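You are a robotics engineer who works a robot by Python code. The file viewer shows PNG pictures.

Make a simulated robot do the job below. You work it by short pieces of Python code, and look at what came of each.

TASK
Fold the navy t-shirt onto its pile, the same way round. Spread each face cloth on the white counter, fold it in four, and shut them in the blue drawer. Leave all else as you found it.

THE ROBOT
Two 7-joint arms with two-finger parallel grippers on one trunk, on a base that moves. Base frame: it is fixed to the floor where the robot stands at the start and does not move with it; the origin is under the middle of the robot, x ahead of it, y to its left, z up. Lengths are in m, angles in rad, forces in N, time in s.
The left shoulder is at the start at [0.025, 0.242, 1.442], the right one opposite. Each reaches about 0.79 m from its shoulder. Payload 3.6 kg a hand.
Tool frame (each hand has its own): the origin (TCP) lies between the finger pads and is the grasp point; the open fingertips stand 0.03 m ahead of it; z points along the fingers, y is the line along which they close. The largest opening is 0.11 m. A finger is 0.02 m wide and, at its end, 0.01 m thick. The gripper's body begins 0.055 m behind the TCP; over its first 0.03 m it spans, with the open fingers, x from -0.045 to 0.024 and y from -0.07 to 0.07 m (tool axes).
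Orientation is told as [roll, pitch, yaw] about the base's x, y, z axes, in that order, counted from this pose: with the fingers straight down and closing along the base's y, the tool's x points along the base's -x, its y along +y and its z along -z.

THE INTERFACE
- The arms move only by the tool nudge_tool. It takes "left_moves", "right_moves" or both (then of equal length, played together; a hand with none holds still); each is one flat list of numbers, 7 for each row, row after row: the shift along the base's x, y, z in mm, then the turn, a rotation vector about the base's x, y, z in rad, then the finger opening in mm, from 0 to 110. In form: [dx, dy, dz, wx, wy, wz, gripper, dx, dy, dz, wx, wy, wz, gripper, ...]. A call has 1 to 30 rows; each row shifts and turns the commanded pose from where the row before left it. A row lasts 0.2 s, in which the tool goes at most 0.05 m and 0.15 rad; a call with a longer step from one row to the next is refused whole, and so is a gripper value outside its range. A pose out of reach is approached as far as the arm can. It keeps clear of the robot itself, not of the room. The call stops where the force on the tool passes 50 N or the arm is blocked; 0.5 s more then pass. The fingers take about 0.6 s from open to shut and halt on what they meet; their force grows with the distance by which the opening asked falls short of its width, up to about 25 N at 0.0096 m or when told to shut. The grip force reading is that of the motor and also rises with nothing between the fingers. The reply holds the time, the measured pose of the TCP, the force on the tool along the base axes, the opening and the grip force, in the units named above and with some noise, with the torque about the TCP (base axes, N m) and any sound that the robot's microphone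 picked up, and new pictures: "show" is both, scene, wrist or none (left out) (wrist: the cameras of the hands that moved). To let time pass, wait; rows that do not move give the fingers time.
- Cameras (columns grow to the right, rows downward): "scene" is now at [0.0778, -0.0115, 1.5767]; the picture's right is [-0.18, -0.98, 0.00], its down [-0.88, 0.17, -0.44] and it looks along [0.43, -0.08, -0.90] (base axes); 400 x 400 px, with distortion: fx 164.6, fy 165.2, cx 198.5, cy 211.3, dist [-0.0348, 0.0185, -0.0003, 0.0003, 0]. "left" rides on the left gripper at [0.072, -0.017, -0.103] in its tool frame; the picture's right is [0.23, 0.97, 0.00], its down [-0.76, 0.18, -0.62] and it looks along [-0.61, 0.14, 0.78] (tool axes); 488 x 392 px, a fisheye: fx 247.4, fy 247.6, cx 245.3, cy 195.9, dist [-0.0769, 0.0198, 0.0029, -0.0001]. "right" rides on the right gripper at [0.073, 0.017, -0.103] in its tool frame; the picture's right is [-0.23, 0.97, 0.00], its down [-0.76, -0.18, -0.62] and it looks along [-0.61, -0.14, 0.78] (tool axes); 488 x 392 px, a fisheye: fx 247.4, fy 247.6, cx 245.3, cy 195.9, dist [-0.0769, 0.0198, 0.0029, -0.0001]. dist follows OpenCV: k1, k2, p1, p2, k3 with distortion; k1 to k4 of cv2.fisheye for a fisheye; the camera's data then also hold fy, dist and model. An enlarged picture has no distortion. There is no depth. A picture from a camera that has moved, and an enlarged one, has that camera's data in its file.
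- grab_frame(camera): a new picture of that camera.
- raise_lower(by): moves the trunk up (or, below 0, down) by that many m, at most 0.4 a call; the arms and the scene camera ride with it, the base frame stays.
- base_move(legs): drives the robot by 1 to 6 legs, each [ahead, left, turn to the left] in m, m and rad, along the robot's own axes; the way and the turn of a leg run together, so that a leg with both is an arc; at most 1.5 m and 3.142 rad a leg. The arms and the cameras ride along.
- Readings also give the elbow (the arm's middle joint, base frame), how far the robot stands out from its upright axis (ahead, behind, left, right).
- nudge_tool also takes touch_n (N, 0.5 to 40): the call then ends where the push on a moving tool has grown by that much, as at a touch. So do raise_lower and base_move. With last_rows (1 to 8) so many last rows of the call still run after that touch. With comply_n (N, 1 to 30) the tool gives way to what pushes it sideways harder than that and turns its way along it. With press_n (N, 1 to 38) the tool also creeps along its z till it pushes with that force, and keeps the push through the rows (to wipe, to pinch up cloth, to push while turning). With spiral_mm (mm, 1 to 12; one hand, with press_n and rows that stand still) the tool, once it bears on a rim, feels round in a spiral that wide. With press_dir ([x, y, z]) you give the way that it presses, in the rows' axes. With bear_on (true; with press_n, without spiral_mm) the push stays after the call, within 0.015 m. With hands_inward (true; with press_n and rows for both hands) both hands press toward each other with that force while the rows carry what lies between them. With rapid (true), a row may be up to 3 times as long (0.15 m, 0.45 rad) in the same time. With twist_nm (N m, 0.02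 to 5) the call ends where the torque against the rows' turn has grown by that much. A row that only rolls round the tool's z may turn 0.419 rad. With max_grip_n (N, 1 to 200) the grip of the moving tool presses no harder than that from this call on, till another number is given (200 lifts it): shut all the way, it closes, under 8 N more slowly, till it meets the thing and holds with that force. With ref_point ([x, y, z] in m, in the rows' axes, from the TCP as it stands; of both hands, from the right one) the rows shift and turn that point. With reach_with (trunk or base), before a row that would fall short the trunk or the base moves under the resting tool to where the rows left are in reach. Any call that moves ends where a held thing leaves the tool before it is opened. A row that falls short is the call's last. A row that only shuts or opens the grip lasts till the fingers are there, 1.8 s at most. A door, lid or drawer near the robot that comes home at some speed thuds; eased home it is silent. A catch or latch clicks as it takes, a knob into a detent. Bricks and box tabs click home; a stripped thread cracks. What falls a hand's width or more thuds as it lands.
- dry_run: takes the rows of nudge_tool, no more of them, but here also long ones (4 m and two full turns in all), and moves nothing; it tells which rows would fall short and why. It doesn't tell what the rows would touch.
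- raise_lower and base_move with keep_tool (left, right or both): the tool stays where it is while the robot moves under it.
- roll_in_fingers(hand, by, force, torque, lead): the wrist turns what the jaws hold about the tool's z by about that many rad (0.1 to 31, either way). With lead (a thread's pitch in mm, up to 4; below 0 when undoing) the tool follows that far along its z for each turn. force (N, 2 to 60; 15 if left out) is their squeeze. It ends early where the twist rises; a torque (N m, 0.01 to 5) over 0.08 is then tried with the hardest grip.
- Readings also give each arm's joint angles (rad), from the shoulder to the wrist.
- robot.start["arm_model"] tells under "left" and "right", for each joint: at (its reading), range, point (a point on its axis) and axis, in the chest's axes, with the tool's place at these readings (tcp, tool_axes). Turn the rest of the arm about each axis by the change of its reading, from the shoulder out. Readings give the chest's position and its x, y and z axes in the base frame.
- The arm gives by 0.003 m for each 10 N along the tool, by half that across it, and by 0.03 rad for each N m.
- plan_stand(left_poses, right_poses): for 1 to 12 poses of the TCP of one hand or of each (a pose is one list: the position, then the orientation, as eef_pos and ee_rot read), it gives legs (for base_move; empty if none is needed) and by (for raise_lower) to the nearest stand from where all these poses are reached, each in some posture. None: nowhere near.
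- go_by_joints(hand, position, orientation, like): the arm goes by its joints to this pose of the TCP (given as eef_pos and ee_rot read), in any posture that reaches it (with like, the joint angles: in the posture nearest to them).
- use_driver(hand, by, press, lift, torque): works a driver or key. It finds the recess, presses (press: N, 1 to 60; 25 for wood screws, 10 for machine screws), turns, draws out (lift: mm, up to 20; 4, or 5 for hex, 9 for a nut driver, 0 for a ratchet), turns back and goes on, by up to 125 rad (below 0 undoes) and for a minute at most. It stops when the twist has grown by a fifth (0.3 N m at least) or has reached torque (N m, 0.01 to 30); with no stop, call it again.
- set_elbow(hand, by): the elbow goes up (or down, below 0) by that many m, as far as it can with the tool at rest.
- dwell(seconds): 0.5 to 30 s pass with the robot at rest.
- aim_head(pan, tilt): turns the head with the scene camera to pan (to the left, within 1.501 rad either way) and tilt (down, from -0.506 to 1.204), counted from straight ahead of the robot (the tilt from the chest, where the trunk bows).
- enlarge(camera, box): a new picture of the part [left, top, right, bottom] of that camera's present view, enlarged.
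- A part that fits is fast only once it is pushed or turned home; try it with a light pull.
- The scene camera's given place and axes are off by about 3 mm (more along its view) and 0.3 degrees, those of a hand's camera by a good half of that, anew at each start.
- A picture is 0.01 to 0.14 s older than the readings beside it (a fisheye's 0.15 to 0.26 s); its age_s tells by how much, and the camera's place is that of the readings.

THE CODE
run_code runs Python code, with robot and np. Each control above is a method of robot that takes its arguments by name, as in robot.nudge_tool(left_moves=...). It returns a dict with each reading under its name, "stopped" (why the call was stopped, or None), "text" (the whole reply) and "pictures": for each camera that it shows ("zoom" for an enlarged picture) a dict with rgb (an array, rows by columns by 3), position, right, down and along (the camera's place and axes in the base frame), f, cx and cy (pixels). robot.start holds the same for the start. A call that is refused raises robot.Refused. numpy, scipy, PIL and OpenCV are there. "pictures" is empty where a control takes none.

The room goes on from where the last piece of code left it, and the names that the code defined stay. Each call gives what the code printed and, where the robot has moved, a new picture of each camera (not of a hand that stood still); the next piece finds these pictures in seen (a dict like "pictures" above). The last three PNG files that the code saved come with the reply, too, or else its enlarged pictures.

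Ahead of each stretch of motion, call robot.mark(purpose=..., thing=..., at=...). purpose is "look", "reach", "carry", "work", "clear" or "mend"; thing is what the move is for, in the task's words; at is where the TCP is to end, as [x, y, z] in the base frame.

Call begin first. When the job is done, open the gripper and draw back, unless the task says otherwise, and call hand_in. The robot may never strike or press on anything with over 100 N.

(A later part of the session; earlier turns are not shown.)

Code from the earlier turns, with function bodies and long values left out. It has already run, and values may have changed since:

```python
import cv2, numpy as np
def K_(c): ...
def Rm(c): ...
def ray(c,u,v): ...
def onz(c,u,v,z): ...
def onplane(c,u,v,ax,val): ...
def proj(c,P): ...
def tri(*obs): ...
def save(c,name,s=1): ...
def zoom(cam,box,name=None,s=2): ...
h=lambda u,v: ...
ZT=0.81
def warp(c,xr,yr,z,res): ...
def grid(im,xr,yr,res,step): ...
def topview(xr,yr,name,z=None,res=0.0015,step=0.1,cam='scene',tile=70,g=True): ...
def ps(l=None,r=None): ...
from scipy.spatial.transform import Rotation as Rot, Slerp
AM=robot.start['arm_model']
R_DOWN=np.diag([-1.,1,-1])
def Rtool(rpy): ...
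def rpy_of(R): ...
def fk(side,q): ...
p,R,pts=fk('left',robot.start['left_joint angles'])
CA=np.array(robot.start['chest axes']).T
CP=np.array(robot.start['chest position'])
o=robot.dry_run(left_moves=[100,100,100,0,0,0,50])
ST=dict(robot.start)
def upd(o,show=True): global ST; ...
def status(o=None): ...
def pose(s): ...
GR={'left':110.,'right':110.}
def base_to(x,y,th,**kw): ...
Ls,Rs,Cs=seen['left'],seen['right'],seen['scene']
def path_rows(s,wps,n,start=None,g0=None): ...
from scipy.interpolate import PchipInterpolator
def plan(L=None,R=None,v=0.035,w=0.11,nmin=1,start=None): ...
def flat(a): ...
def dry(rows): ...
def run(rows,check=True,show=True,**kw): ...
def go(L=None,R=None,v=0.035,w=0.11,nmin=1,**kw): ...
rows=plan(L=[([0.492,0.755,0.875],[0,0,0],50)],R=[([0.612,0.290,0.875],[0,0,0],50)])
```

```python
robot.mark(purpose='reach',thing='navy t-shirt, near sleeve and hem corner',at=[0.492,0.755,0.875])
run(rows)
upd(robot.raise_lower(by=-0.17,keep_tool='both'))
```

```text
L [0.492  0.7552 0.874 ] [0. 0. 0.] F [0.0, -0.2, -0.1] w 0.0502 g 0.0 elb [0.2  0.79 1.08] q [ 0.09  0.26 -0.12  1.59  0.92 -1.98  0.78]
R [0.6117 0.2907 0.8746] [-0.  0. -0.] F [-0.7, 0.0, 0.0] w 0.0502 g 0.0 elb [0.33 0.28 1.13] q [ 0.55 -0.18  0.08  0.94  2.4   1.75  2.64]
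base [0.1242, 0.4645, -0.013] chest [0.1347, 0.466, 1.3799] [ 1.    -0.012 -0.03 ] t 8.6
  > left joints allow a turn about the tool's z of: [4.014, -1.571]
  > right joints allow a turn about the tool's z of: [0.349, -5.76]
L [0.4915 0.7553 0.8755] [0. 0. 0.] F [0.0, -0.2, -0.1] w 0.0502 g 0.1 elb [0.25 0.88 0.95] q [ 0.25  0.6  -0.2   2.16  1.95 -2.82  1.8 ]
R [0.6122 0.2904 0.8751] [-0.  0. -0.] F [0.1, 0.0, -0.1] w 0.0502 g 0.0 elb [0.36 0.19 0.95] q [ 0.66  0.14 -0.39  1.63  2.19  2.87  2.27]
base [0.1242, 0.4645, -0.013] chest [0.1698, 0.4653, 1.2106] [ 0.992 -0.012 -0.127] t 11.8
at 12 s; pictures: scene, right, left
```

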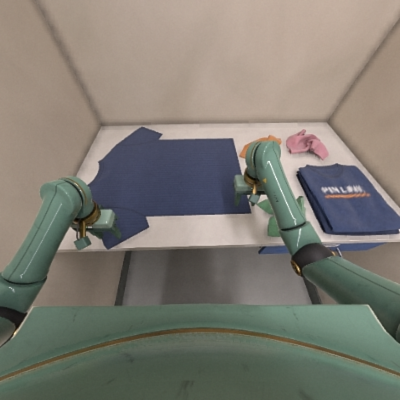

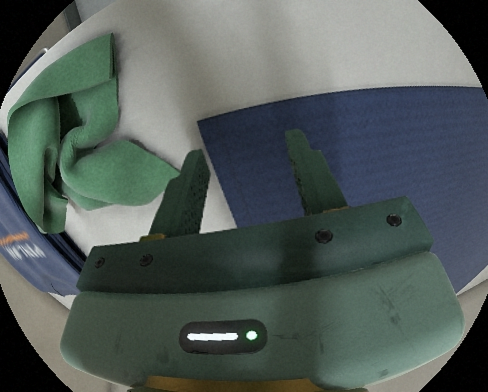

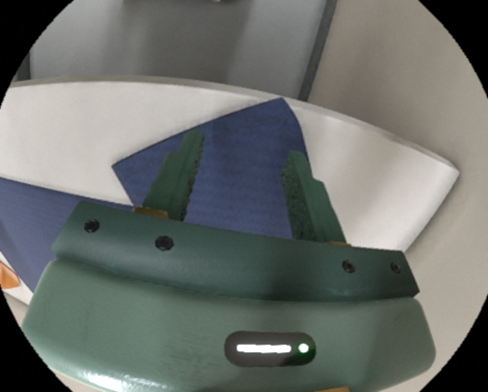

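```python
Ls2,Rs2=seen['left'],seen['right']
print('tip',onz(Ls2,284,98,0.812),tri((Ls,435,180),(Ls2,284,98)),'hem',onz(Rs2,198,122,0.812),tri((Rs,227,104),(Rs2,198,122)))
def skew(a): return np.array([[0,-a[2],a[1]],[a[2],0,-a[0]],[-a[1],a[0],0]])
MD={}
for s in AM:
    m=AM[s]; ax=np.array(m['axis']); ax/=np.linalg.norm(ax,axis=1)[:,None]
    U,_,V=np.linalg.svd(np.array(m['tool_axes']).T)
    MD[s]=dict(ax=ax,pt=np.array(m['point']),at=np.array(m['at']),K=[skew(a) for a in ax],K2=[skew(a)@skew(a) for a in ax],rng=np.array(m['range']),tcp=np.array(m['tcp']),R=U@V)
I3=np.eye(3)
def fkj(s,q):
    m=MD[s]; R=I3; t=np.zeros(3); pts=np.zeros((7,3)); axs=np.zeros((7,3)); d=q-m['at']; sn=np.sin(d); cs=1-np.cos(d)
    for i in range(7):
        p=m['pt'][i]; pts[i]=R@p+t; axs[i]=R@m['ax'][i]
        R=R@(I3+sn[i]*m['K'][i]+cs[i]*m['K2'][i]); t=pts[i]-R@p
    p=R@m['tcp']+t
    J=np.vstack([np.cross(axs,p-pts).T,axs.T])
    return p,R@m['R'],pts,J
def logR(R):
    v=np.array([R[2,1]-R[1,2],R[0,2]-R[2,0],R[1,0]-R[0,1]])/2; s=np.linalg.norm(v); c=(np.trace(R)-1)/2
    return v*(np.arctan2(s,c)/s) if s>1e-8 else v
CH=[(1.4418,0.0045,0.014),(1.3807,0.0102,0.030),(1.2106,0.0456,0.127)]
def chest(bx,by,th,z):
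    A=np.array(CH); xo=np.polyval(np.polyfit(A[:,0],A[:,1],2),min(z,1.46)); pt=np.polyval(np.polyfit(A[:,0],A[:,2],2),min(z,1.46))
    return np.array([bx+xo*np.cos(th),by+xo*np.sin(th),z]),Rot.from_euler('yz',[pt,th]).as_matrix()
def chest_now(): return np.array(ST['chest position']),np.array(ST['chest axes']).T
def ik(s,p,R,ch,q0,it=60):
    cp,cR=ch; p=cR.T@(np.array(p)-cp); R=cR.T@R; q=np.array(q0,float); rng=MD[s]['rng']; lo=rng[:,0]+0.03; hi=rng[:,1]-0.03
    for k in range(it):
        pp,RR,pts,J=fkj(s,q); e=np.r_[p-pp,0.25*logR(R@RR.T)]
        if np.linalg.norm(e)<3e-4: break
        J=J.copy(); J[3:]*=0.25; free=np.ones(7,bool)
        for _ in range(3):
            Jf=J*free; dq=Jf.T@np.linalg.solve(Jf@Jf.T+1e-4*np.eye(6),e)
            b=((q>=hi)&(dq>0))|((q<=lo)&(dq<0))
            if not b.any(): break
            free&=~b
        q=np.clip(q+dq*min(1,0.25/max(abs(dq).max(),1e-9)),lo,hi)
    return q,np.linalg.norm(e),pts@cR.T+cp
def simrows(rows,ch=None,q0=None,start=None,verbose=True,every=2):
    ch=ch or chest_now(); res={}
    for s,a in rows.items():
        p,R=(start or {}).get(s) or pose(s); q=np.array((q0 or {}).get(s,ST[s+'_joint angles']))
        q,e,pts=ik(s,p,R,ch,q,200); em=e; log=[]
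        for i,r in enumerate(a):
            p=p+r[:3]/1000; R=Rot.from_rotvec(r[3:6]).as_matrix()@R
            q,e,pts=ik(s,p,R,ch,q); em=max(em,e); log.append((p,q,e,pts))
            if verbose and (i%every==0 or i==len(a)-1): print(s[0],i,np.round(p,2),'err %.3f'%e,'q',np.round(q,2),'elb',np.round(pts[3],2))
        res[s]=dict(err=em,q=q,log=log,end=(p,R))
    return res
def foldwps(tl,tr):
    L=[([0.492,0.745,0.85],[0,0,0],0),([0.295,0.745,0.86],[0,tl[0],0],0),([0.36,0.745,0.98],[0,tl[1],0],0),([0.5,0.745,1.03],[0,tl[2],0],0),([0.64,0.745,0.97],[0,tl[3],0],0),([0.70,0.745,0.86],[0,tl[4],0],0)]
    R=[([0.612,0.31,0.85],[0,0,0],0),([0.415,0.31,0.86],[0,tr[0],0],0),([0.445,0.31,0.91],[0,tr[1],0],0),([0.5,0.31,0.93],[0,tr[2],0],0),([0.56,0.31,0.905],[0,tr[3],0],0),([0.585,0.31,0.86],[0,tr[4],0],0)]
    return L,R
rows=plan(*foldwps([-0.4,-0.7,-0.6,-0.3,0],[-0.3,-0.4,-0.4,-0.2,0]))
print(dry(rows))
_=simrows(rows)
for z in (1.30,1.35):
    print(z); _=simrows(rows,ch=chest(0.1242,0.4645,-0.013,z),every=3)
```

```text
tip [0.4573 0.7753 0.812 ] (array([0.4591, 0.7776, 0.802 ]), [0.0005, 0.0005]) hem [0.5946 0.2596 0.812 ] (array([0.5963, 0.2576, 0.8055]), [0.0005, 0.0005])
left hand would fall short: row 5, 6, 7, 8, 9, 10, 11, 12, 13, 25, 26, 27, 28 (row 5: joint 4 at its end (1 is at the shoulder); short by 0.006 m and 0.0 rad; another posture of the arm reaches the last pose; with reach_with the robot looks for a place from which the rows are in reach)
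right hand would fall short: row 12 (row 12: joint 4 at its end (1 is at the shoulder); short by 0.016 m and 0.017 rad; another posture of the arm reaches the last pose; with reach_with the robot looks for a place from which the rows are in reach)
l 0 [0.49 0.75 0.86] err 0.000 q [ 0.22  0.52 -0.18  2.13  1.87 -2.83  1.74] elb [0.25 0.86 0.94]
l 2 [0.47 0.74 0.85] err 0.000 q [ 0.06  0.31 -0.02  2.24  1.6  -2.82  1.51] elb [0.2  0.8  0.91]
l 4 [0.39 0.74 0.85] err 0.012 q [-0.27  0.15  0.13  2.48  1.16 -2.45  1.01] elb [0.1  0.76 0.91]
l 6 [0.31 0.74 0.86] err 0.062 q [-0.5  -0.37  0.51  2.48  0.85 -1.87  0.01] elb [0.04 0.61 0.95]
l 8 [0.3  0.74 0.87] err 0.071 q [-0.8  -0.37  0.52  2.48  0.97 -1.34 -0.33] elb [-0.03  0.61  1.01]
l 10 [0.32 0.74 0.93] err 0.107 q [-0.7  -0.37  0.73  2.48  1.34 -1.42 -0.46] elb [-0.01  0.61  0.99]
l 12 [0.36 0.74 0.98] err 0.132 q [-0.05 -0.37  1.16  2.48  1.81 -2.36 -0.01] elb [0.15 0.62 0.91]
l 14 [0.41 0.74 1.01] err 0.121 q [ 0.36 -0.37  0.6   2.48  1.2  -2.83  0.56] elb [0.28 0.61 0.93]
l 16 [0.47 0.74 1.03] err 0.075 q [ 0.44 -0.37  0.37  2.48  0.96 -2.83  0.66] elb [0.31 0.6  0.94]
l 18 [0.53 0.74 1.03] err 0.031 q [ 0.46 -0.37  0.32  2.48  0.93 -2.83  0.68] elb [0.31 0.6  0.94]
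l 20 [0.59 0.74 1.01] err 0.016 q [ 0.63 -0.37  0.38  2.22  0.83 -2.83  0.66] elb [0.36 0.6  0.96]
l 22 [0.64 0.74 0.97] err 0.000 q [ 0.74 -0.32  0.42  1.93  0.76 -2.79  0.68] elb [0.39 0.62 0.98]
l 24 [0.67 0.74 0.93] err 0.000 q [ 0.78 -0.21  0.36  1.63  0.74 -2.66  0.73] elb [0.4  0.65 0.98]
l 26 [0.7  0.74 0.88] err 0.000 q [ 0.83 -0.07  0.26  1.27  0.72 -2.45  0.72] elb [0.42 0.69 0.99]
l 27 [0.7  0.74 0.86] err 0.000 q [ 0.85 -0.04  0.22  1.16  0.71 -2.38  0.71] elb [0.42 0.7  0.99]
r 0 [0.61 0.3  0.86] err 0.000 q [ 0.63  0.09 -0.37  1.6   2.23  2.75  2.36] elb [0.36 0.2  0.95]
r 2 [0.59 0.31 0.85] err 0.000 q [ 0.51  0.06 -0.35  1.73  2.2   2.67  2.4 ] elb [0.33 0.21 0.93]
r 4 [0.51 0.31 0.85] err 0.000 q [ 0.27  0.15 -0.43  2.09  2.13  2.73  2.46] elb [0.26 0.19 0.91]
r 6 [0.43 0.31 0.86] err 0.000 q [ 0.    0.18 -0.47  2.38  2.05  2.61  2.55] elb [0.17 0.18 0.9 ]
r 8 [0.42 0.31 0.86] err 0.000 q [-0.11  0.16 -0.48  2.48  2.06  2.46  2.62] elb [0.14 0.19 0.9 ]
r 10 [0.43 0.31 0.89] err 0.008 q [-0.1  -0.   -0.42  2.48  1.89  2.53  2.39] elb [0.14 0.24 0.9 ]
r 12 [0.45 0.31 0.91] err 0.010 q [-0.1  -0.27 -0.31  2.48  1.77  2.46  2.15] elb [0.15 0.31 0.91]
r 14 [0.46 0.31 0.92] err 0.001 q [-0.05 -0.37 -0.25  2.48  1.7   2.48  2.01] elb [0.16 0.34 0.92]
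r 16 [0.49 0.31 0.93] err 0.000 q [ 0.05 -0.37 -0.22  2.43  1.65  2.57  1.94] elb [0.19 0.34 0.92]
r 18 [0.51 0.31 0.93] err 0.000 q [ 0.15 -0.37 -0.17  2.33  1.58  2.66  1.86] elb [0.22 0.34 0.92]
r 20 [0.54 0.31 0.92] err 0.000 q [ 0.26 -0.37 -0.11  2.19  1.51  2.77  1.78] elb [0.26 0.34 0.93]
r 22 [0.56 0.31 0.91] err 0.000 q [ 0.35 -0.37 -0.06  2.05  1.49  2.8   1.76] elb [0.28 0.34 0.93]
r 24 [0.57 0.31 0.89] err 0.000 q [ 0.42 -0.37 -0.01  1.9   1.46  2.83  1.73] elb [0.3  0.34 0.94]
r 26 [0.58 0.31 0.87] err 0.000 q [ 0.47 -0.34  0.02  1.75  1.51  2.83  1.78] elb [0.31 0.32 0.94]
r 27 [0.58 0.31 0.86] err 0.000 q [ 0.48 -0.33  0.02  1.71  1.52  2.83  1.8 ] elb [0.32 0.32 0.94]
1.3
l 0 [0.49 0.75 0.86] err 0.000 q [ 0.09  0.2  -0.02  1.85  1.1  -2.38  0.98] elb [0.21 0.77 0.99]
l 3 [0.43 0.74 0.85] err 0.000 q [-0.19  0.28 -0.04  2.08  0.92 -2.04  0.86] elb [0.12 0.79 1.  ]
l 6 [0.31 0.74 0.86] err 0.000 q [-0.76  0.35 -0.01  2.38  0.55 -1.44  0.7 ] elb [-0.02  0.81  1.08]
l 9 [0.31 0.74 0.89] err 0.002 q [-0.94  0.33  0.03  2.48  0.37 -1.14  0.62] elb [-0.06  0.81  1.12]
l 12 [0.36 0.74 0.98] err 0.057 q [-0.61 -0.37  0.48  2.48  0.9  -1.32 -0.31] elb [0.   0.61 1.05]
l 15 [0.44 0.74 1.02] err 0.044 q [-0.01 -0.37  0.46  2.48  0.79 -2.15  0.19] elb [0.17 0.6  1.  ]
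l 18 [0.53 0.74 1.03] err 0.000 q [ 0.24 -0.36  0.38  2.36  0.71 -2.38  0.36] elb [0.25 0.61 1.01]
l 21 [0.61 0.74 0.99] err 0.000 q [ 0.47 -0.24  0.35  1.89  0.6  -2.31  0.44] elb [0.31 0.64 1.03]
l 24 [0.67 0.74 0.93] err 0.000 q [ 0.64 -0.11  0.3   1.37  0.52 -2.15  0.48] elb [0.36 0.68 1.05]
l 27 [0.7  0.74 0.86] err 0.000 q [ 0.88  0.03  0.17  0.66  0.45 -1.78  0.44] elb [0.42 0.72 1.11]
r 0 [0.61 0.3  0.86] err 0.000 q [ 0.52 -0.18 -0.04  1.26  2.26  2.14  2.48] elb [0.32 0.28 1.04]
r 3 [0.55 0.31 0.85] err 0.000 q [ 0.24 -0.2  -0.08  1.6   2.24  2.08  2.49] elb [0.25 0.29 1.  ]
r 6 [0.43 0.31 0.86] err 0.000 q [-0.23 -0.22 -0.17  2.09  2.26  1.91  2.55] elb [0.1  0.29 1.  ]
r 9 [0.42 0.31 0.87] err 0.000 q [-0.34 -0.22 -0.2   2.2   2.29  1.8   2.6 ] elb [0.07 0.3  1.01]
r 12 [0.45 0.31 0.91] err 0.000 q [-0.26 -0.23 -0.21  2.26  2.23  1.89  2.54] elb [0.09 0.3  1.  ]
r 15 [0.48 0.31 0.93] err 0.000 q [-0.14 -0.24 -0.2   2.21  2.18  2.    2.48] elb [0.13 0.3  1.  ]
r 18 [0.51 0.31 0.93] err 0.000 q [ 0.01 -0.24 -0.16  2.09  2.15  2.1   2.43] elb [0.18 0.3  1.  ]
r 21 [0.55 0.31 0.91] err 0.000 q [ 0.18 -0.23 -0.11  1.87  2.12  2.19  2.39] elb [0.23 0.3  1.  ]
r 24 [0.57 0.31 0.89] err 0.000 q [ 0.32 -0.22 -0.07  1.63  2.13  2.23  2.38] elb [0.27 0.29 1.01]
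r 27 [0.58 0.31 0.86] err 0.000 q [ 0.42 -0.22 -0.02  1.4   2.16  2.2   2.41] elb [0.3  0.29 1.02]
1.35
l 0 [0.49 0.75 0.86] err 0.000 q [ 0.08  0.24 -0.09  1.66  0.94 -2.07  0.82] elb [0.2  0.78 1.05]
l 3 [0.43 0.74 0.85] err 0.000 q [-0.19  0.3  -0.11  1.9   0.8  -1.79  0.76] elb [0.12 0.8  1.05]
l 6 [0.31 0.74 0.86] err 0.000 q [-0.71  0.37 -0.08  2.19  0.47 -1.28  0.68] elb [-0.01  0.82  1.12]
l 9 [0.31 0.74 0.89] err 0.000 q [-0.87  0.37 -0.05  2.3   0.28 -1.02  0.66] elb [-0.05  0.82  1.15]
l 12 [0.36 0.74 0.98] err 0.010 q [-0.82  0.33  0.05  2.48  0.34 -1.07  0.59] elb [-0.04  0.81  1.14]
l 15 [0.44 0.74 1.02] err 0.005 q [-0.37  0.11  0.14  2.48  0.7  -1.73  0.54] elb [0.06 0.74 1.05]
l 18 [0.53 0.74 1.03] err 0.000 q [ 0.02  0.08  0.11  2.24  0.82 -2.07  0.67] elb [0.18 0.73 1.04]
l 21 [0.61 0.74 0.99] err 0.000 q [ 0.32  0.09  0.06  1.77  0.8  -2.07  0.68] elb [0.28 0.74 1.06]
l 24 [0.67 0.74 0.93] err 0.000 q [ 0.59  0.12 -0.03  1.19  0.73 -1.9   0.61] elb [0.35 0.74 1.1 ]
l 27 [0.7  0.74 0.86] err 0.014 q [ 0.92  0.12 -0.22  0.39  0.67 -1.46  0.41] elb [0.44 0.72 1.2 ]
r 0 [0.61 0.3  0.86] err 0.000 q [ 0.54 -0.21  0.06  1.02  2.34  1.83  2.61] elb [0.33 0.28 1.09]
r 3 [0.55 0.31 0.85] err 0.000 q [ 0.24 -0.25  0.02  1.4   2.32  1.81  2.59] elb [0.24 0.3  1.06]
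r 6 [0.43 0.31 0.86] err 0.000 q [-0.24 -0.29 -0.07  1.9   2.36  1.65  2.6 ] elb [0.1  0.32 1.06]
r 9 [0.42 0.31 0.87] err 0.000 q [-0.35 -0.3  -0.09  2.02  2.4   1.54  2.63] elb [0.07 0.32 1.06]
r 12 [0.45 0.31 0.91] err 0.000 q [-0.3  -0.31 -0.11  2.09  2.36  1.61  2.59] elb [0.08 0.32 1.06]
r 15 [0.48 0.31 0.93] err 0.000 q [-0.19 -0.31 -0.1   2.05  2.31  1.71  2.55] elb [0.12 0.32 1.05]
r 18 [0.51 0.31 0.93] err 0.000 q [-0.04 -0.31 -0.07  1.94  2.27  1.81  2.52] elb [0.16 0.32 1.05]
r 21 [0.55 0.31 0.91] err 0.000 q [ 0.14 -0.29 -0.02  1.71  2.24  1.91  2.49] elb [0.22 0.31 1.06]
r 24 [0.57 0.31 0.89] err 0.000 q [ 0.3  -0.27  0.02  1.45  2.24  1.94  2.5 ] elb [0.26 0.3  1.07]
r 27 [0.58 0.31 0.86] err 0.000 q [ 0.43 -0.25  0.07  1.18  2.27  1.9   2.55] elb [0.3  0.3  1.08]
at 12 s; pictures: scene
```

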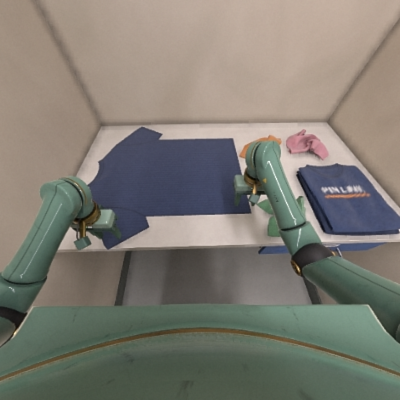

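```python
def fold1(zc):
    L=[([0.492,0.744,zc+0.015],[0,0,0],0),([0.302,0.744,zc+0.02],[0,0,0],0),([0.375,0.744,zc+0.125],[0,-0.15,0],0),([0.5,0.744,zc+0.17],[0,-0.35,0],0),([0.62,0.744,zc+0.125],[0,-0.2,0],0),([0.684,0.744,zc+0.025],[0,-0.1,0],0)]
    R=[([0.608,0.3125,zc+0.015],[0,0,0],0),([0.418,0.3125,zc+0.02],[0,0,0],0),([0.455,0.3125,zc+0.06],[0,0,0],0),([0.51,0.3125,zc+0.075],[0,0,0],0),([0.56,0.3125,zc+0.06],[0,0.1,0],0),([0.584,0.3125,zc+0.025],[0,0.2,0],0)]
    return L,R
rows=plan(*fold1(0.84))
_=simrows(rows,ch=chest(0.1242,0.4645,-0.013,1.335),every=3)
if max(v['err'] for v in _.values())<0.004:
    upd(robot.raise_lower(by=0.125,keep_tool='both'))
    print(dry(plan(*fold1(0.84))))
```

```text
l 0 [0.49 0.75 0.86] err 0.000 q [ 0.08  0.23 -0.07  1.73  0.99 -2.17  0.87] elb [0.2  0.77 1.03]
l 3 [0.43 0.74 0.86] err 0.000 q [-0.11  0.24 -0.06  1.91  0.97 -2.13  0.89] elb [0.14 0.78 1.03]
l 6 [0.32 0.74 0.86] err 0.000 q [-0.51  0.29 -0.03  2.2   0.88 -1.97  0.85] elb [0.03 0.8  1.07]
l 9 [0.32 0.74 0.9 ] err 0.000 q [-0.53  0.29  0.01  2.34  0.93 -2.05  0.9 ] elb [0.03 0.8  1.07]
l 12 [0.39 0.74 0.97] err 0.000 q [-0.28  0.24  0.06  2.44  1.24 -2.5   1.15] elb [0.09 0.78 1.04]
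l 15 [0.47 0.74 1.01] err 0.000 q [-0.02  0.24  0.03  2.33  1.26 -2.53  1.17] elb [0.17 0.78 1.03]
l 18 [0.56 0.74 1.  ] err 0.000 q [ 0.24  0.24 -0.04  1.99  1.17 -2.41  1.07] elb [0.25 0.78 1.04]
l 21 [0.63 0.74 0.96] err 0.000 q [ 0.48  0.25 -0.14  1.52  1.02 -2.15  0.89] elb [0.32 0.78 1.07]
l 24 [0.68 0.74 0.88] err 0.000 q [ 0.69  0.22 -0.28  0.94  0.85 -1.71  0.62] elb [0.37 0.76 1.11]
l 25 [0.68 0.74 0.86] err 0.000 q [ 0.74  0.2  -0.3   0.8   0.82 -1.61  0.56] elb [0.38 0.76 1.12]
r 0 [0.61 0.3  0.86] err 0.000 q [ 0.52 -0.21  0.03  1.12  2.31  1.94  2.57] elb [0.32 0.28 1.08]
r 3 [0.54 0.31 0.86] err 0.000 q [ 0.27 -0.22 -0.05  1.45  2.24  2.07  2.5 ] elb [0.25 0.29 1.04]
r 6 [0.43 0.31 0.86] err 0.000 q [-0.1  -0.2  -0.14  1.86  2.17  2.16  2.45] elb [0.14 0.29 1.03]
r 9 [0.43 0.31 0.88] err 0.000 q [-0.1  -0.18 -0.16  1.92  2.12  2.26  2.4 ] elb [0.14 0.28 1.03]
r 12 [0.46 0.31 0.9 ] err 0.000 q [ 0.03 -0.15 -0.18  1.9   2.03  2.44  2.31] elb [0.18 0.28 1.03]
r 15 [0.5  0.31 0.91] err 0.000 q [ 0.16 -0.15 -0.17  1.79  2.03  2.49  2.29] elb [0.22 0.27 1.03]
r 18 [0.53 0.31 0.91] err 0.000 q [ 0.3  -0.17 -0.13  1.6   2.05  2.47  2.3 ] elb [0.26 0.28 1.04]
r 21 [0.56 0.31 0.9 ] err 0.000 q [ 0.43 -0.19 -0.07  1.36  2.1   2.38  2.34] elb [0.3  0.28 1.06]
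r 24 [0.58 0.31 0.87] err 0.000 q [ 0.55 -0.21  0.01  1.08  2.17  2.22  2.43] elb [0.33 0.29 1.08]
r 25 [0.58 0.31 0.86] err 0.000 q [ 0.57 -0.22  0.03  1.03  2.19  2.19  2.45] elb [0.34 0.29 1.08]
L [0.4916 0.7553 0.8738] [0. 0. 0.] F [-0.1, -0.1, 0.1] w 0.0502 g 0.0 elb [0.21 0.79 1.03] q [ 0.09  0.26 -0.07  1.76  1.06 -2.22  0.92]
R [0.612  0.2905 0.8736] [-0.  0. -0.] F [-0.3, -0.1, 0.2] w 0.0502 g 0.0 elb [0.32 0.27 1.07] q [ 0.52 -0.14 -0.03  1.17  2.35  2.02  2.54]
base [0.1242, 0.4645, -0.013] chest [0.1412, 0.4657, 1.3344] [ 0.999 -0.012 -0.048] t 14.2
every row is in reach
at 14 s; pictures: scene
```

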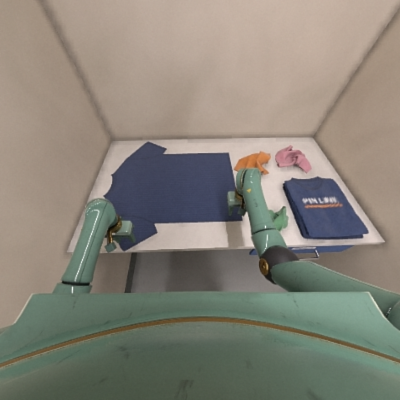

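```python
CH.append((1.3344,0.017,0.048))
def still(n,g): return np.array([[0,0,0,0,0,0,g]]*n,float)
robot.mark(purpose='reach',thing='navy t-shirt, near sleeve and hem corner',at=[0.493,0.763,0.84])
go(L=[([0.493,0.763,0.85],[0,0,0],45)],R=[([0.611,0.294,0.85],[0,0,0],45)],v=0.015)
o=run({'left':still(3,45),'right':still(3,45)},check=False,press_n=7)
```

```text
L [0.4924 0.7631 0.85  ] [0. 0. 0.] F [-0.1, 0.1, 0.2] w 0.0451 g 0.0 elb [0.2  0.79 1.03] q [ 0.08  0.29 -0.09  1.68  1.   -2.08  0.84]
R [0.6109 0.2939 0.851 ] [ 0.01  0.   -0.  ] F [0.3, 0.0, -0.1] w 0.0451 g 0.0 elb [0.32 0.27 1.07] q [ 0.52 -0.17  0.02  1.09  2.38  1.9   2.58]
base [0.1242, 0.4645, -0.013] chest [0.1411, 0.4657, 1.3344] [ 0.999 -0.012 -0.048] t 15.1
  > left joints allow a turn about the tool's z of: [4.189, -1.745]
  > right joints allow a turn about the tool's z of: [0.349, -5.76]
L [0.4926 0.7631 0.8439] [0. 0. 0.] F [0.1, -0.4, 0.1] w 0.0451 g 0.2 elb [0.2  0.79 1.03] q [ 0.08  0.29 -0.1   1.66  0.98 -2.05  0.82]
R [0.6105 0.2941 0.8432] [ 0.  0. -0.] F [-0.3, -0.1, 0.2] w 0.0451 g 0.0 elb [0.32 0.28 1.07] q [ 0.52 -0.18  0.03  1.06  2.39  1.86  2.6 ]
base [0.1242, 0.4645, -0.013] chest [0.1411, 0.4657, 1.3344] [ 0.999 -0.012 -0.048] t 16.2
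  > left joints allow a turn about the tool's z of: [4.189, -1.745]
  > right joints allow a turn about the tool's z of: [0.349, -5.76]
at 16 s; pictures: scene, right, left
```

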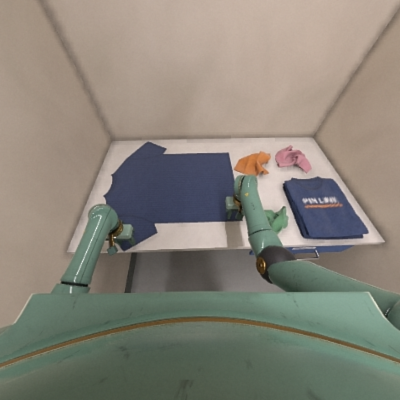

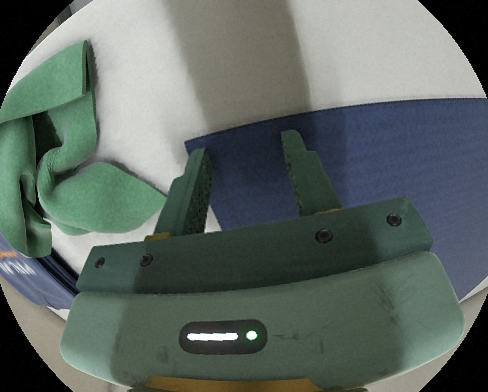

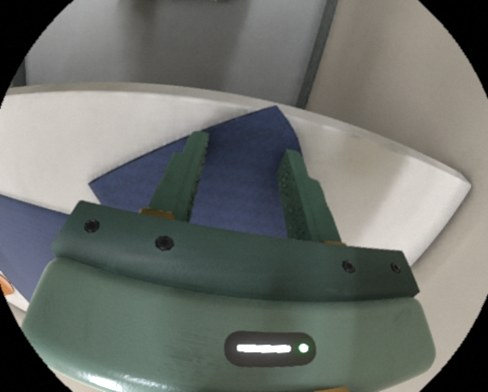

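```python
o=run({'left':still(8,45),'right':still(8,45)},check=False,press_n=7)
```

```text
L [0.4928 0.7632 0.8327] [-0. -0.  0.] F [0.6, 0.0, 6.9] w 0.0451 g 0.1 elb [0.2  0.79 1.04] q [ 0.09  0.3  -0.12  1.62  0.96 -1.98  0.79]
R [0.6114 0.2945 0.8299] [ 0. -0. -0.] F [-2.0, 0.1, 7.0] w 0.0451 g 0.1 elb [0.33 0.28 1.08] q [ 0.54 -0.18  0.06  0.99  2.4   1.78  2.63]
base [0.1242, 0.4645, -0.013] chest [0.14, 0.4656, 1.3344] [ 0.999 -0.012 -0.047] t 17.9
  > left joints allow a turn about the tool's z of: [4.014, -1.745]
  > right joints allow a turn about the tool's z of: [0.349, -5.934]
at 18 s; pictures: scene, right, left
```

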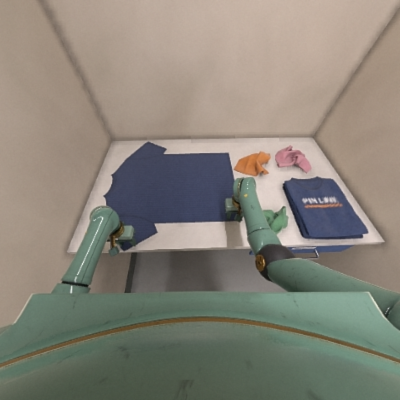

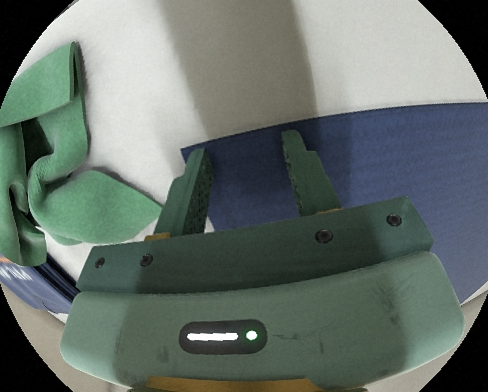

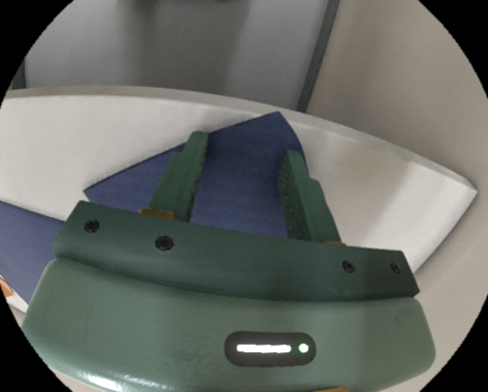

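```python
ZT=0.801; ZC=0.831
def pinch_rows(g0,shift=(0,0,0),n=8,tail=2):
    a=np.zeros((n+tail,7)); a[:n,:3]=np.array(shift,float)/n; a[:n,6]=np.linspace(g0,0,n+1)[1:]; return a
robot.mark(purpose='work',thing='navy t-shirt, near side',at=[0.493,0.751,0.85])
o=run({'left':pinch_rows(45,(0,-12,0)),'right':pinch_rows(45,(0,18,0))},check=False,press_n=7)
pl,pr=pose('left')[0],pose('right')[0]
go(L=[([pl[0],pl[1],ZC+0.02],[0,0,0],0)],R=[([pr[0],pr[1],ZC+0.02],[0,0,0],0)],v=0.012)
```

```text
L [0.4931 0.752  0.8327] [-0. -0.  0.] F [-0.6, 1.5, 7.6] w 0.0038 g 24.8 elb [0.21 0.79 1.03] q [ 0.09  0.28 -0.13  1.62  0.94 -1.99  0.81]
R [0.6118 0.3114 0.8299] [-0. -0. -0.] F [0.0, -1.3, 7.2] w 0.0038 g 24.5 elb [0.33 0.29 1.08] q [ 0.55 -0.22  0.06  0.96  2.38  1.76  2.67]
base [0.1242, 0.4646, -0.013] chest [0.1398, 0.4654, 1.3343] [ 0.999 -0.012 -0.047] t 20.1
  > left joints allow a turn about the tool's z of: [4.189, -1.571]
  > right joints allow a turn about the tool's z of: [0.349, -5.934]
L [0.4924 0.7516 0.848 ] [-0.  0.  0.] F [0.2, -0.1, -0.1] w 0.0038 g 24.7 elb [0.21 0.79 1.03] q [ 0.09  0.27 -0.11  1.68  0.98 -2.09  0.86]
R [0.6102 0.3126 0.8484] [0.   0.   0.01] F [0.1, -0.1, -0.2] w 0.0038 g 24.0 elb [0.32 0.29 1.08] q [ 0.53 -0.22  0.04  1.06  2.34  1.87  2.6 ]
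base [0.1242, 0.4645, -0.013] chest [0.1408, 0.4657, 1.3341] [ 0.999 -0.012 -0.048] t 20.9
  > left joints allow a turn about the tool's z of: [4.189, -1.571]
  > right joints allow a turn about the tool's z of: [0.175, -5.934]
at 21 s; pictures: scene, right, left
```

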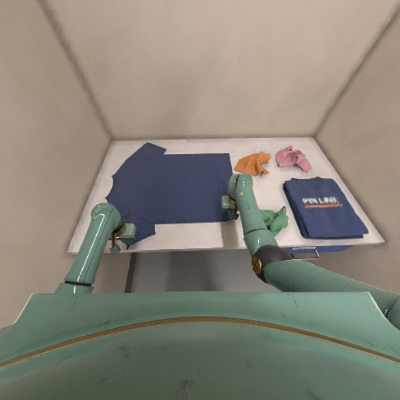

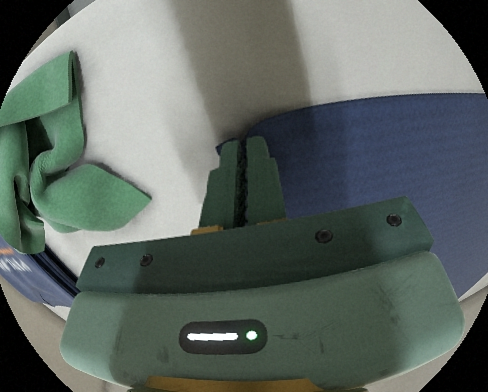

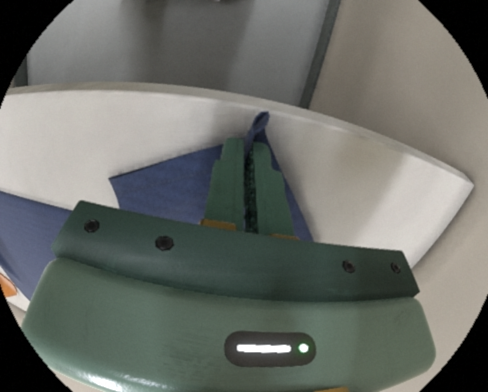

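```python
robot.mark(purpose='work',thing='navy t-shirt, draw nearer',at=[0.302,0.752,0.85])
go(L=[([0.302,0.752,ZC+0.018],[0,0,0],0)],R=[([0.420,0.3125,ZC+0.018],[0,0,0],0)],v=0.022)
T=topview((0.25,1.15),(-0.35,1.05),'a.png',res=0.0012,tile=100)
```

```text
L [0.3025 0.7524 0.8495] [0. 0. 0.] F [0.2, -0.1, -0.2] w 0.0038 g 25.0 elb [0.02 0.81 1.08] q [-0.55  0.35 -0.04  2.18  0.86 -1.88  0.84]
R [0.4199 0.3119 0.85  ] [0. 0. 0.] F [0.1, 0.2, -0.3] w 0.0038 g 24.1 elb [0.14 0.25 1.02] q [-0.11 -0.05 -0.26  1.87  2.32  2.15  2.61]
base [0.1242, 0.4645, -0.013] chest [0.1407, 0.4657, 1.335] [ 0.999 -0.012 -0.048] t 23.2
  > left joints allow a turn about the tool's z of: [4.538, -1.222]
  > right joints allow a turn about the tool's z of: [0.0, -6.283]
at 24 s; pictures: scene, right, left, a.png
```

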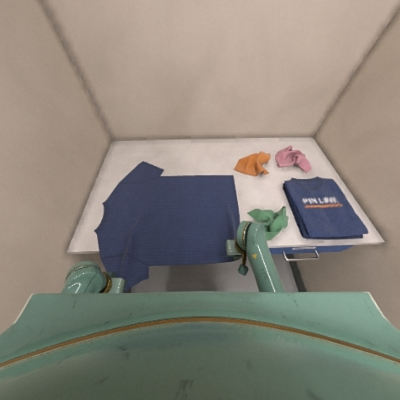

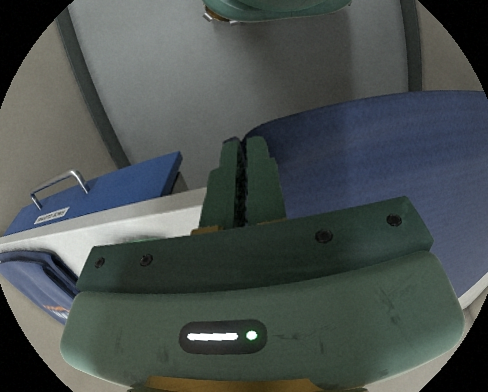

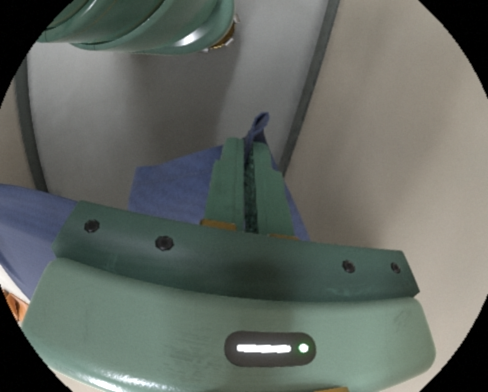

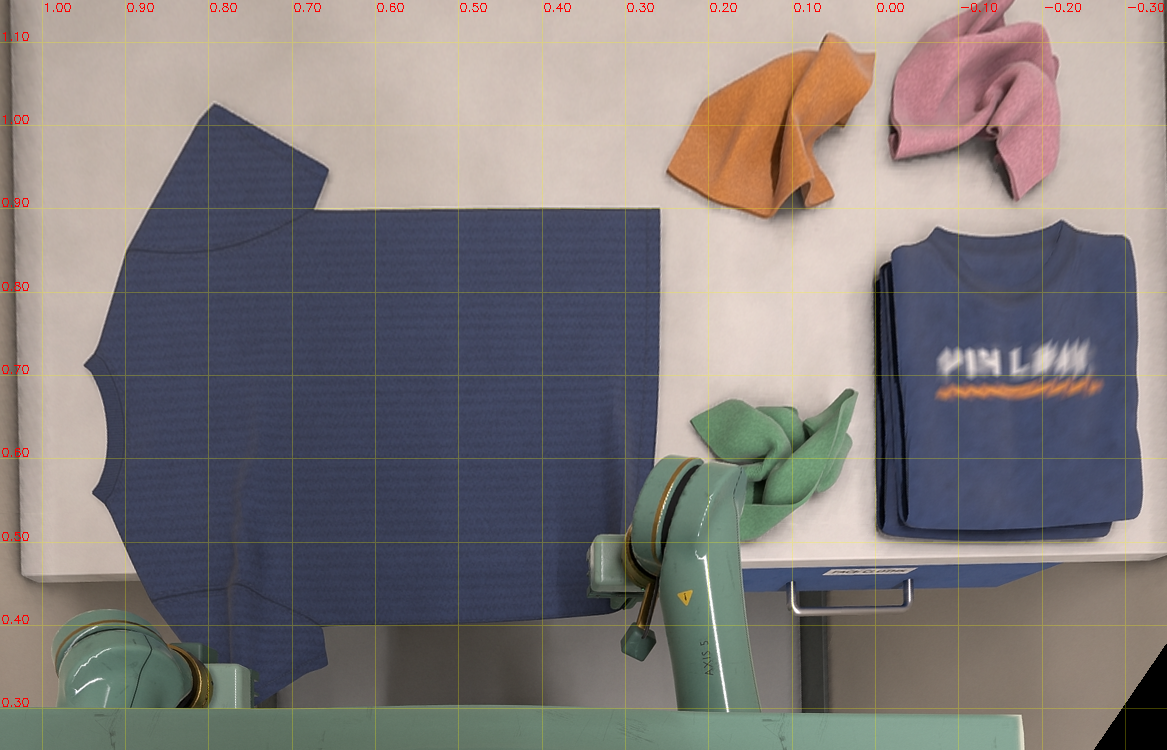

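```python
robot.mark(purpose='work',thing='navy t-shirt, fold near side in',at=[0.672,0.752,0.855])
zc=ZC
L=[([0.372,0.752,zc+0.125],[0,-0.15,0],0),([0.49,0.752,zc+0.17],[0,-0.35,0],0),([0.61,0.752,zc+0.125],[0,-0.2,0],0),([0.672,0.752,zc+0.028],[0,-0.05,0],0)]
R=[([0.455,0.311,zc+0.06],[0,0,0],0),([0.51,0.311,zc+0.075],[0,0.05,0],0),([0.555,0.311,zc+0.06],[0,0.15,0],0),([0.580,0.311,zc+0.025],[0,0.25,0],0)]
go(L,R,v=0.025)
T=topview((0.35,1.1),(0.1,1.05),'a.png',res=0.001,tile=100,step=0.05)
```

```text
L [0.6712 0.7508 0.8579] [ 0.   -0.06 -0.  ] F [-0.2, 0.0, 0.0] w 0.0038 g 24.3 elb [0.38 0.76 1.11] q [ 0.72  0.22 -0.31  0.81  0.86 -1.65  0.58]
R [0.58   0.3115 0.855 ] [-0.    0.25 -0.  ] F [-0.2, 0.0, 0.0] w 0.0038 g 23.7 elb [0.34 0.27 1.09] q [ 0.6  -0.14 -0.09  0.95  2.33  2.18  2.52]
base [0.1242, 0.4645, -0.013] chest [0.1412, 0.4656, 1.3352] [ 0.999 -0.012 -0.048] t 29.2
  > left joints allow a turn about the tool's z of: [3.665, -2.967]
  > right joints allow a turn about the tool's z of: [0.524, -5.76]
at 29 s; pictures: scene, right, left, a.png
```

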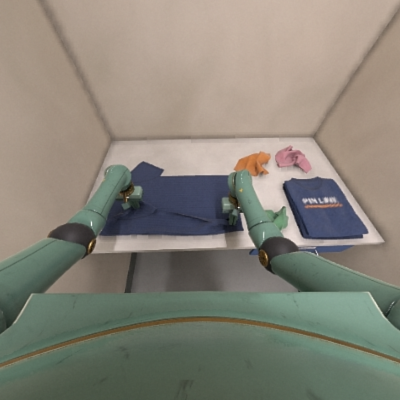

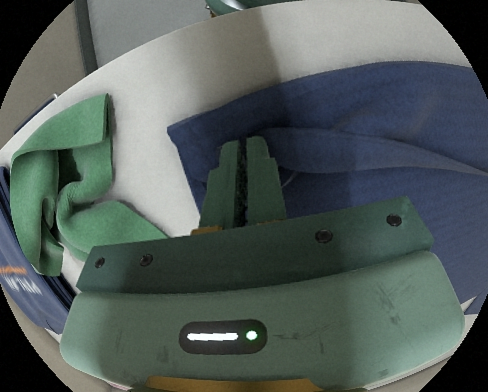

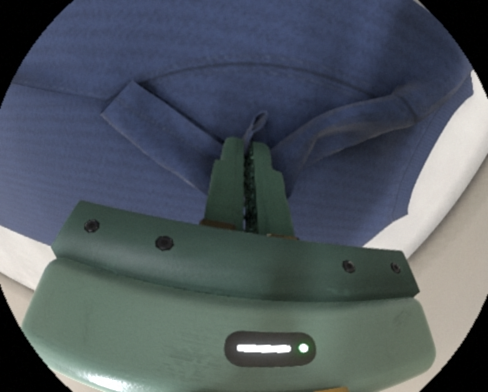

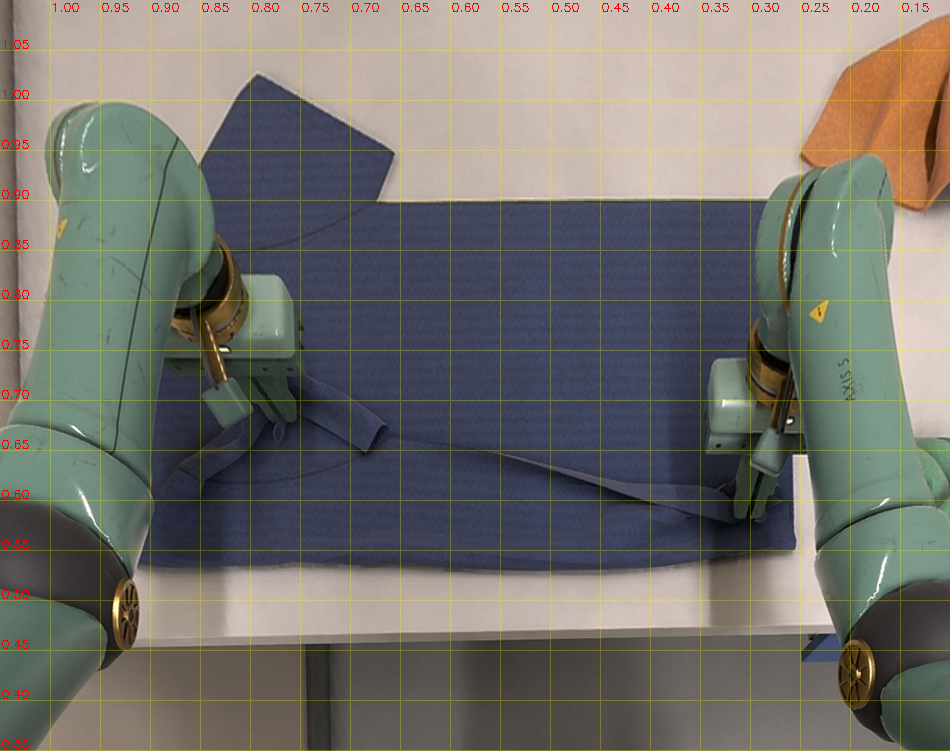

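```python
def tipp(p,rpy):
    """TCP pose for a fingertip place (x,y,h over the counter)"""
    R=Rtool(rpy); return np.array([p[0],p[1],ZT+p[2]])-0.03*R[:,2]
def W(p,rpy,g=None): return (tipp(p,rpy),list(rpy),g)
L=[W((0.60,0.754,0.105),(0,-0.1,0)),W((0.49,0.757,0.185),(0,-0.1,0)),W((0.55,0.76,0.12),(0,0.2,0)),W((0.655,0.762,0.022),(0,0.55,0))]
R=[W((0.54,0.305,0.055),(0,0.2,0)),W((0.485,0.30,0.075),(0,0.2,0)),W((0.52,0.297,0.05),(0,0.35,0)),W((0.565,0.294,0.018),(0,0.5,0))]
rows=plan(L,R,v=0.025)
for bx in (0.2,0.24):
    print(bx); _=simrows(rows,ch=chest(bx,0.4645,-0.013,1.335),every=3)
```

```text
0.2
l 0 [0.66 0.75 0.87] err 0.000 q [ 0.38  0.3  -0.23  1.39  0.97 -1.94  0.8 ] elb [0.36 0.79 1.06]
l 3 [0.62 0.75 0.92] err 0.000 q [ 0.22  0.32 -0.13  1.76  1.14 -2.25  1.  ] elb [0.32 0.8  1.05]
l 6 [0.55 0.76 0.97] err 0.000 q [ 0.07  0.34 -0.03  2.11  1.45 -2.63  1.32] elb [0.28 0.81 1.04]
l 9 [0.49 0.76 1.01] err 0.000 q [-0.06  0.57 -0.05  2.4   1.83 -2.77  1.73] elb [0.24 0.87 1.07]
l 12 [0.51 0.76 0.99] err 0.000 q [ 0.1   0.64 -0.2   2.18  1.95 -2.77  1.78] elb [0.28 0.89 1.08]
l 15 [0.57 0.76 0.93] err 0.000 q [ 0.33  0.48 -0.29  1.69  1.91 -2.83  1.64] elb [0.35 0.84 1.07]
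l 18 [0.63 0.76 0.89] err 0.000 q [ 0.56  0.23 -0.16  1.11  1.44 -2.69  1.2 ] elb [0.41 0.77 1.08]
l 21 [0.67 0.76 0.85] err 0.023 q [ 0.92  0.17 -0.33  0.34  1.05 -2.1   0.68] elb [0.51 0.73 1.19]
r 0 [0.58 0.31 0.86] err 0.000 q [ 0.3  -0.06 -0.23  1.42  2.23  2.47  2.42] elb [0.34 0.25 1.04]
r 3 [0.55 0.31 0.88] err 0.000 q [ 0.24  0.02 -0.3   1.61  2.2   2.63  2.38] elb [0.32 0.22 1.03]
r 6 [0.52 0.3  0.89] err 0.000 q [ 0.17  0.11 -0.38  1.78  2.17  2.76  2.36] elb [0.3  0.2  1.03]
r 9 [0.49 0.3  0.9 ] err 0.000 q [ 0.12  0.22 -0.46  1.92  2.22  2.83  2.43] elb [0.28 0.17 1.03]
r 12 [0.51 0.3  0.89] err 0.000 q [ 0.21  0.23 -0.48  1.79  2.32  2.82  2.45] elb [0.31 0.16 1.04]
r 15 [0.54 0.3  0.87] err 0.000 q [ 0.32  0.15 -0.44  1.51  2.35  2.76  2.4 ] elb [0.34 0.19 1.04]
r 18 [0.56 0.29 0.86] err 0.000 q [ 0.41  0.08 -0.39  1.28  2.37  2.68  2.38] elb [0.37 0.21 1.05]
r 21 [0.58 0.29 0.85] err 0.000 q [ 0.5   0.02 -0.33  1.06  2.38  2.58  2.38] elb [0.39 0.22 1.07]
0.24
l 0 [0.66 0.75 0.87] err 0.000 q [ 0.24  0.32 -0.2   1.57  1.   -2.    0.86] elb [0.37 0.8  1.05]
l 3 [0.62 0.75 0.92] err 0.000 q [ 0.09  0.35 -0.11  1.91  1.17 -2.28  1.05] elb [0.32 0.81 1.04]
l 6 [0.55 0.76 0.97] err 0.000 q [-0.06  0.38 -0.02  2.24  1.47 -2.6   1.35] elb [0.28 0.82 1.04]
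l 9 [0.49 0.76 1.01] err 0.009 q [-0.19  0.56  0.01  2.48  1.81 -2.76  1.7 ] elb [0.25 0.87 1.07]
l 12 [0.51 0.76 0.99] err 0.000 q [-0.05  0.64 -0.13  2.32  1.96 -2.8   1.82] elb [0.29 0.89 1.08]
l 15 [0.57 0.76 0.93] err 0.000 q [ 0.21  0.54 -0.28  1.85  1.96 -2.83  1.71] elb [0.35 0.86 1.07]
l 18 [0.63 0.76 0.89] err 0.000 q [ 0.42  0.32 -0.24  1.34  1.72 -2.83  1.44] elb [0.42 0.8  1.07]
l 21 [0.67 0.76 0.85] err 0.000 q [ 0.75  0.19 -0.28  0.61  1.2  -2.32  0.87] elb [0.5  0.76 1.12]
r 0 [0.58 0.31 0.86] err 0.000 q [ 0.18 -0.02 -0.28  1.59  2.2   2.55  2.41] elb [0.34 0.23 1.03]
r 3 [0.55 0.31 0.88] err 0.000 q [ 0.12  0.07 -0.34  1.76  2.17  2.69  2.38] elb [0.32 0.21 1.03]
r 6 [0.52 0.3  0.89] err 0.000 q [ 0.06  0.15 -0.41  1.92  2.15  2.8   2.38] elb [0.3  0.19 1.02]
r 9 [0.49 0.3  0.9 ] err 0.000 q [ 0.02  0.26 -0.48  2.04  2.22  2.83  2.48] elb [0.29 0.16 1.03]
r 12 [0.51 0.3  0.89] err 0.000 q [ 0.1   0.28 -0.51  1.92  2.32  2.83  2.51] elb [0.31 0.15 1.03]
r 15 [0.54 0.3  0.87] err 0.000 q [ 0.22  0.22 -0.48  1.67  2.37  2.8   2.45] elb [0.35 0.17 1.04]
r 18 [0.56 0.29 0.86] err 0.000 q [ 0.3   0.16 -0.45  1.46  2.39  2.75  2.41] elb [0.38 0.19 1.04]
r 21 [0.58 0.29 0.85] err 0.000 q [ 0.38  0.1  -0.42  1.28  2.4   2.7   2.39] elb [0.4  0.2  1.05]
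at 29 s; pictures: none, as the robot has not moved
```

```python
robot.mark(purpose='mend',thing='navy t-shirt, near fold',at=[0.665,0.762,0.85])
base_to(0.225,0.4645,-0.013,keep_tool='both')
L=[W((0.60,0.754,0.105),(0,-0.1,0)),W((0.49,0.757,0.185),(0,-0.1,0))]
R=[W((0.53,0.305,0.055),(0,0.2,0)),W((0.478,0.30,0.07),(0,0.2,0))]
go(L,R,v=0.025)
T=topview((0.35,1.1),(0.1,1.05),'a.png',res=0.001,tile=100,step=0.05)
```

```text
L [0.6694 0.7517 0.8584] [ 0.   -0.06 -0.  ] F [0.1, 0.1, 0.0] w 0.0038 g 24.8 elb [0.37 0.79 1.05] q [ 0.32  0.3  -0.22  1.44  0.96 -1.94  0.8 ]
R [0.5786 0.312  0.8552] [-0.    0.25 -0.  ] F [0.0, -0.1, -0.1] w 0.0038 g 23.7 elb [0.35 0.24 1.03] q [ 0.24 -0.02 -0.27  1.5   2.26  2.5   2.44]
base [0.2248, 0.4655, -0.013] chest [0.24, 0.4661, 1.3352] [ 0.999 -0.011 -0.048] t 32.2
L [0.4878 0.7582 1.017 ] [ 0.  -0.1  0. ] F [-0.2, -0.4, -0.4] w 0.0038 g 24.6 elb [0.26 0.93 1.12] q [-0.12  0.81 -0.13  2.49  1.69 -2.42  1.66]
R [0.484  0.3006 0.9007] [ 0.   0.2 -0. ] F [-0.1, 0.2, -0.1] w 0.0038 g 23.6 elb [0.27 0.17 1.03] q [ 0.02  0.23 -0.45  2.01  2.19  2.83  2.44]
base [0.2248, 0.4655, -0.013] chest [0.2396, 0.4663, 1.3352] [ 0.999 -0.011 -0.048] t 35.5
  > left joints allow a turn about the tool's z of: [4.712, -1.222]
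  > right joints allow a turn about the tool's z of: [0.524, -6.109]
at 36 s; pictures: scene, right, left, a.png
```

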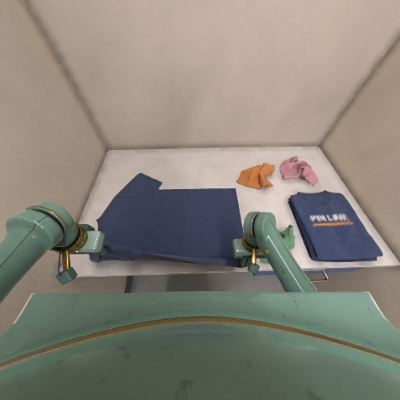

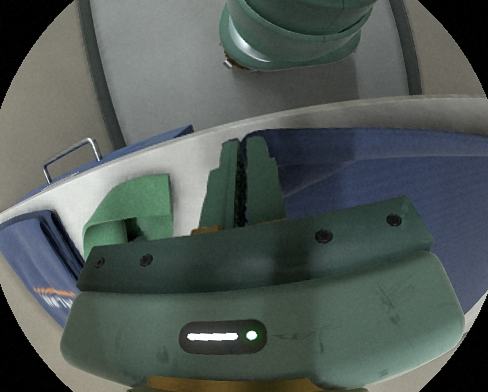

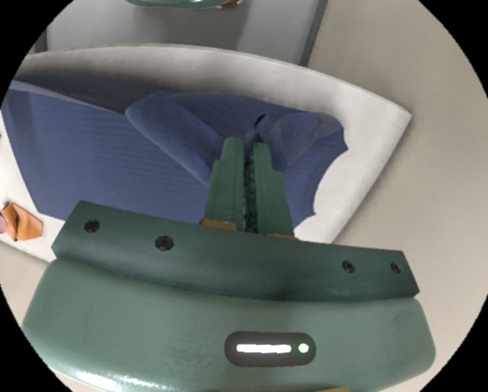

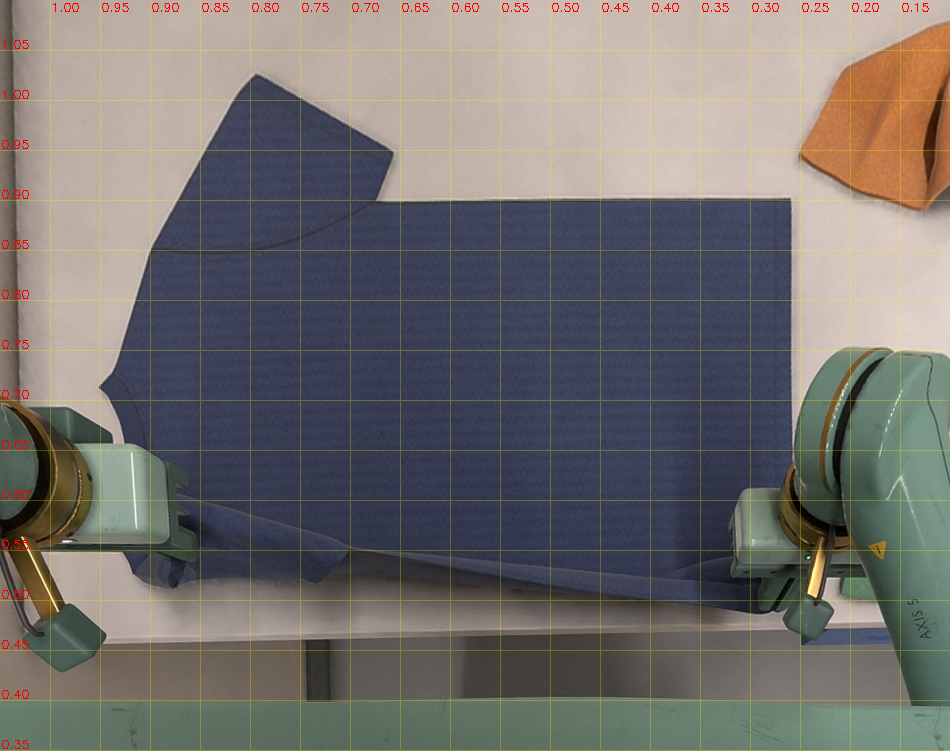

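```python
robot.mark(purpose='work',thing='navy t-shirt, fold near side in',at=[0.665,0.762,0.85])
L=[W((0.515,0.757,0.14),(0,-0.05,0)),W((0.575,0.759,0.08),(0,0.25,0)),W((0.652,0.762,0.02),(0,0.55,0))]
R=[W((0.495,0.299,0.045),(0,0.28,0)),W((0.525,0.297,0.028),(0,0.42,0)),W((0.560,0.295,0.015),(0,0.55,0))]
go(L,R,v=0.022)
T=topview((0.35,1.1),(0.1,1.05),'a.png',res=0.001,tile=100,step=0.05)
```

```text
L [0.6667 0.7615 0.8467] [0.   0.54 0.  ] F [-0.5, -0.3, 0.3] w 0.0038 g 25.0 elb [0.51 0.75 1.15] q [ 0.91  0.18 -0.57  0.33  1.3  -2.07  0.71]
R [0.5755 0.2949 0.8418] [0.01 0.55 0.  ] F [-0.7, 0.3, 2.0] w 0.0038 g 24.5 elb [0.4  0.22 1.05] q [ 0.43  0.03 -0.33  1.14  2.29  2.71  2.28]
base [0.2248, 0.4655, -0.013] chest [0.2389, 0.4663, 1.3354] [ 0.999 -0.011 -0.047] t 38.7
  > left joints allow a turn about the tool's z of: [3.665, -2.443]
  > right joints allow a turn about the tool's z of: [0.873, -5.585]
at 39 s; pictures: scene, right, left, a.png
```

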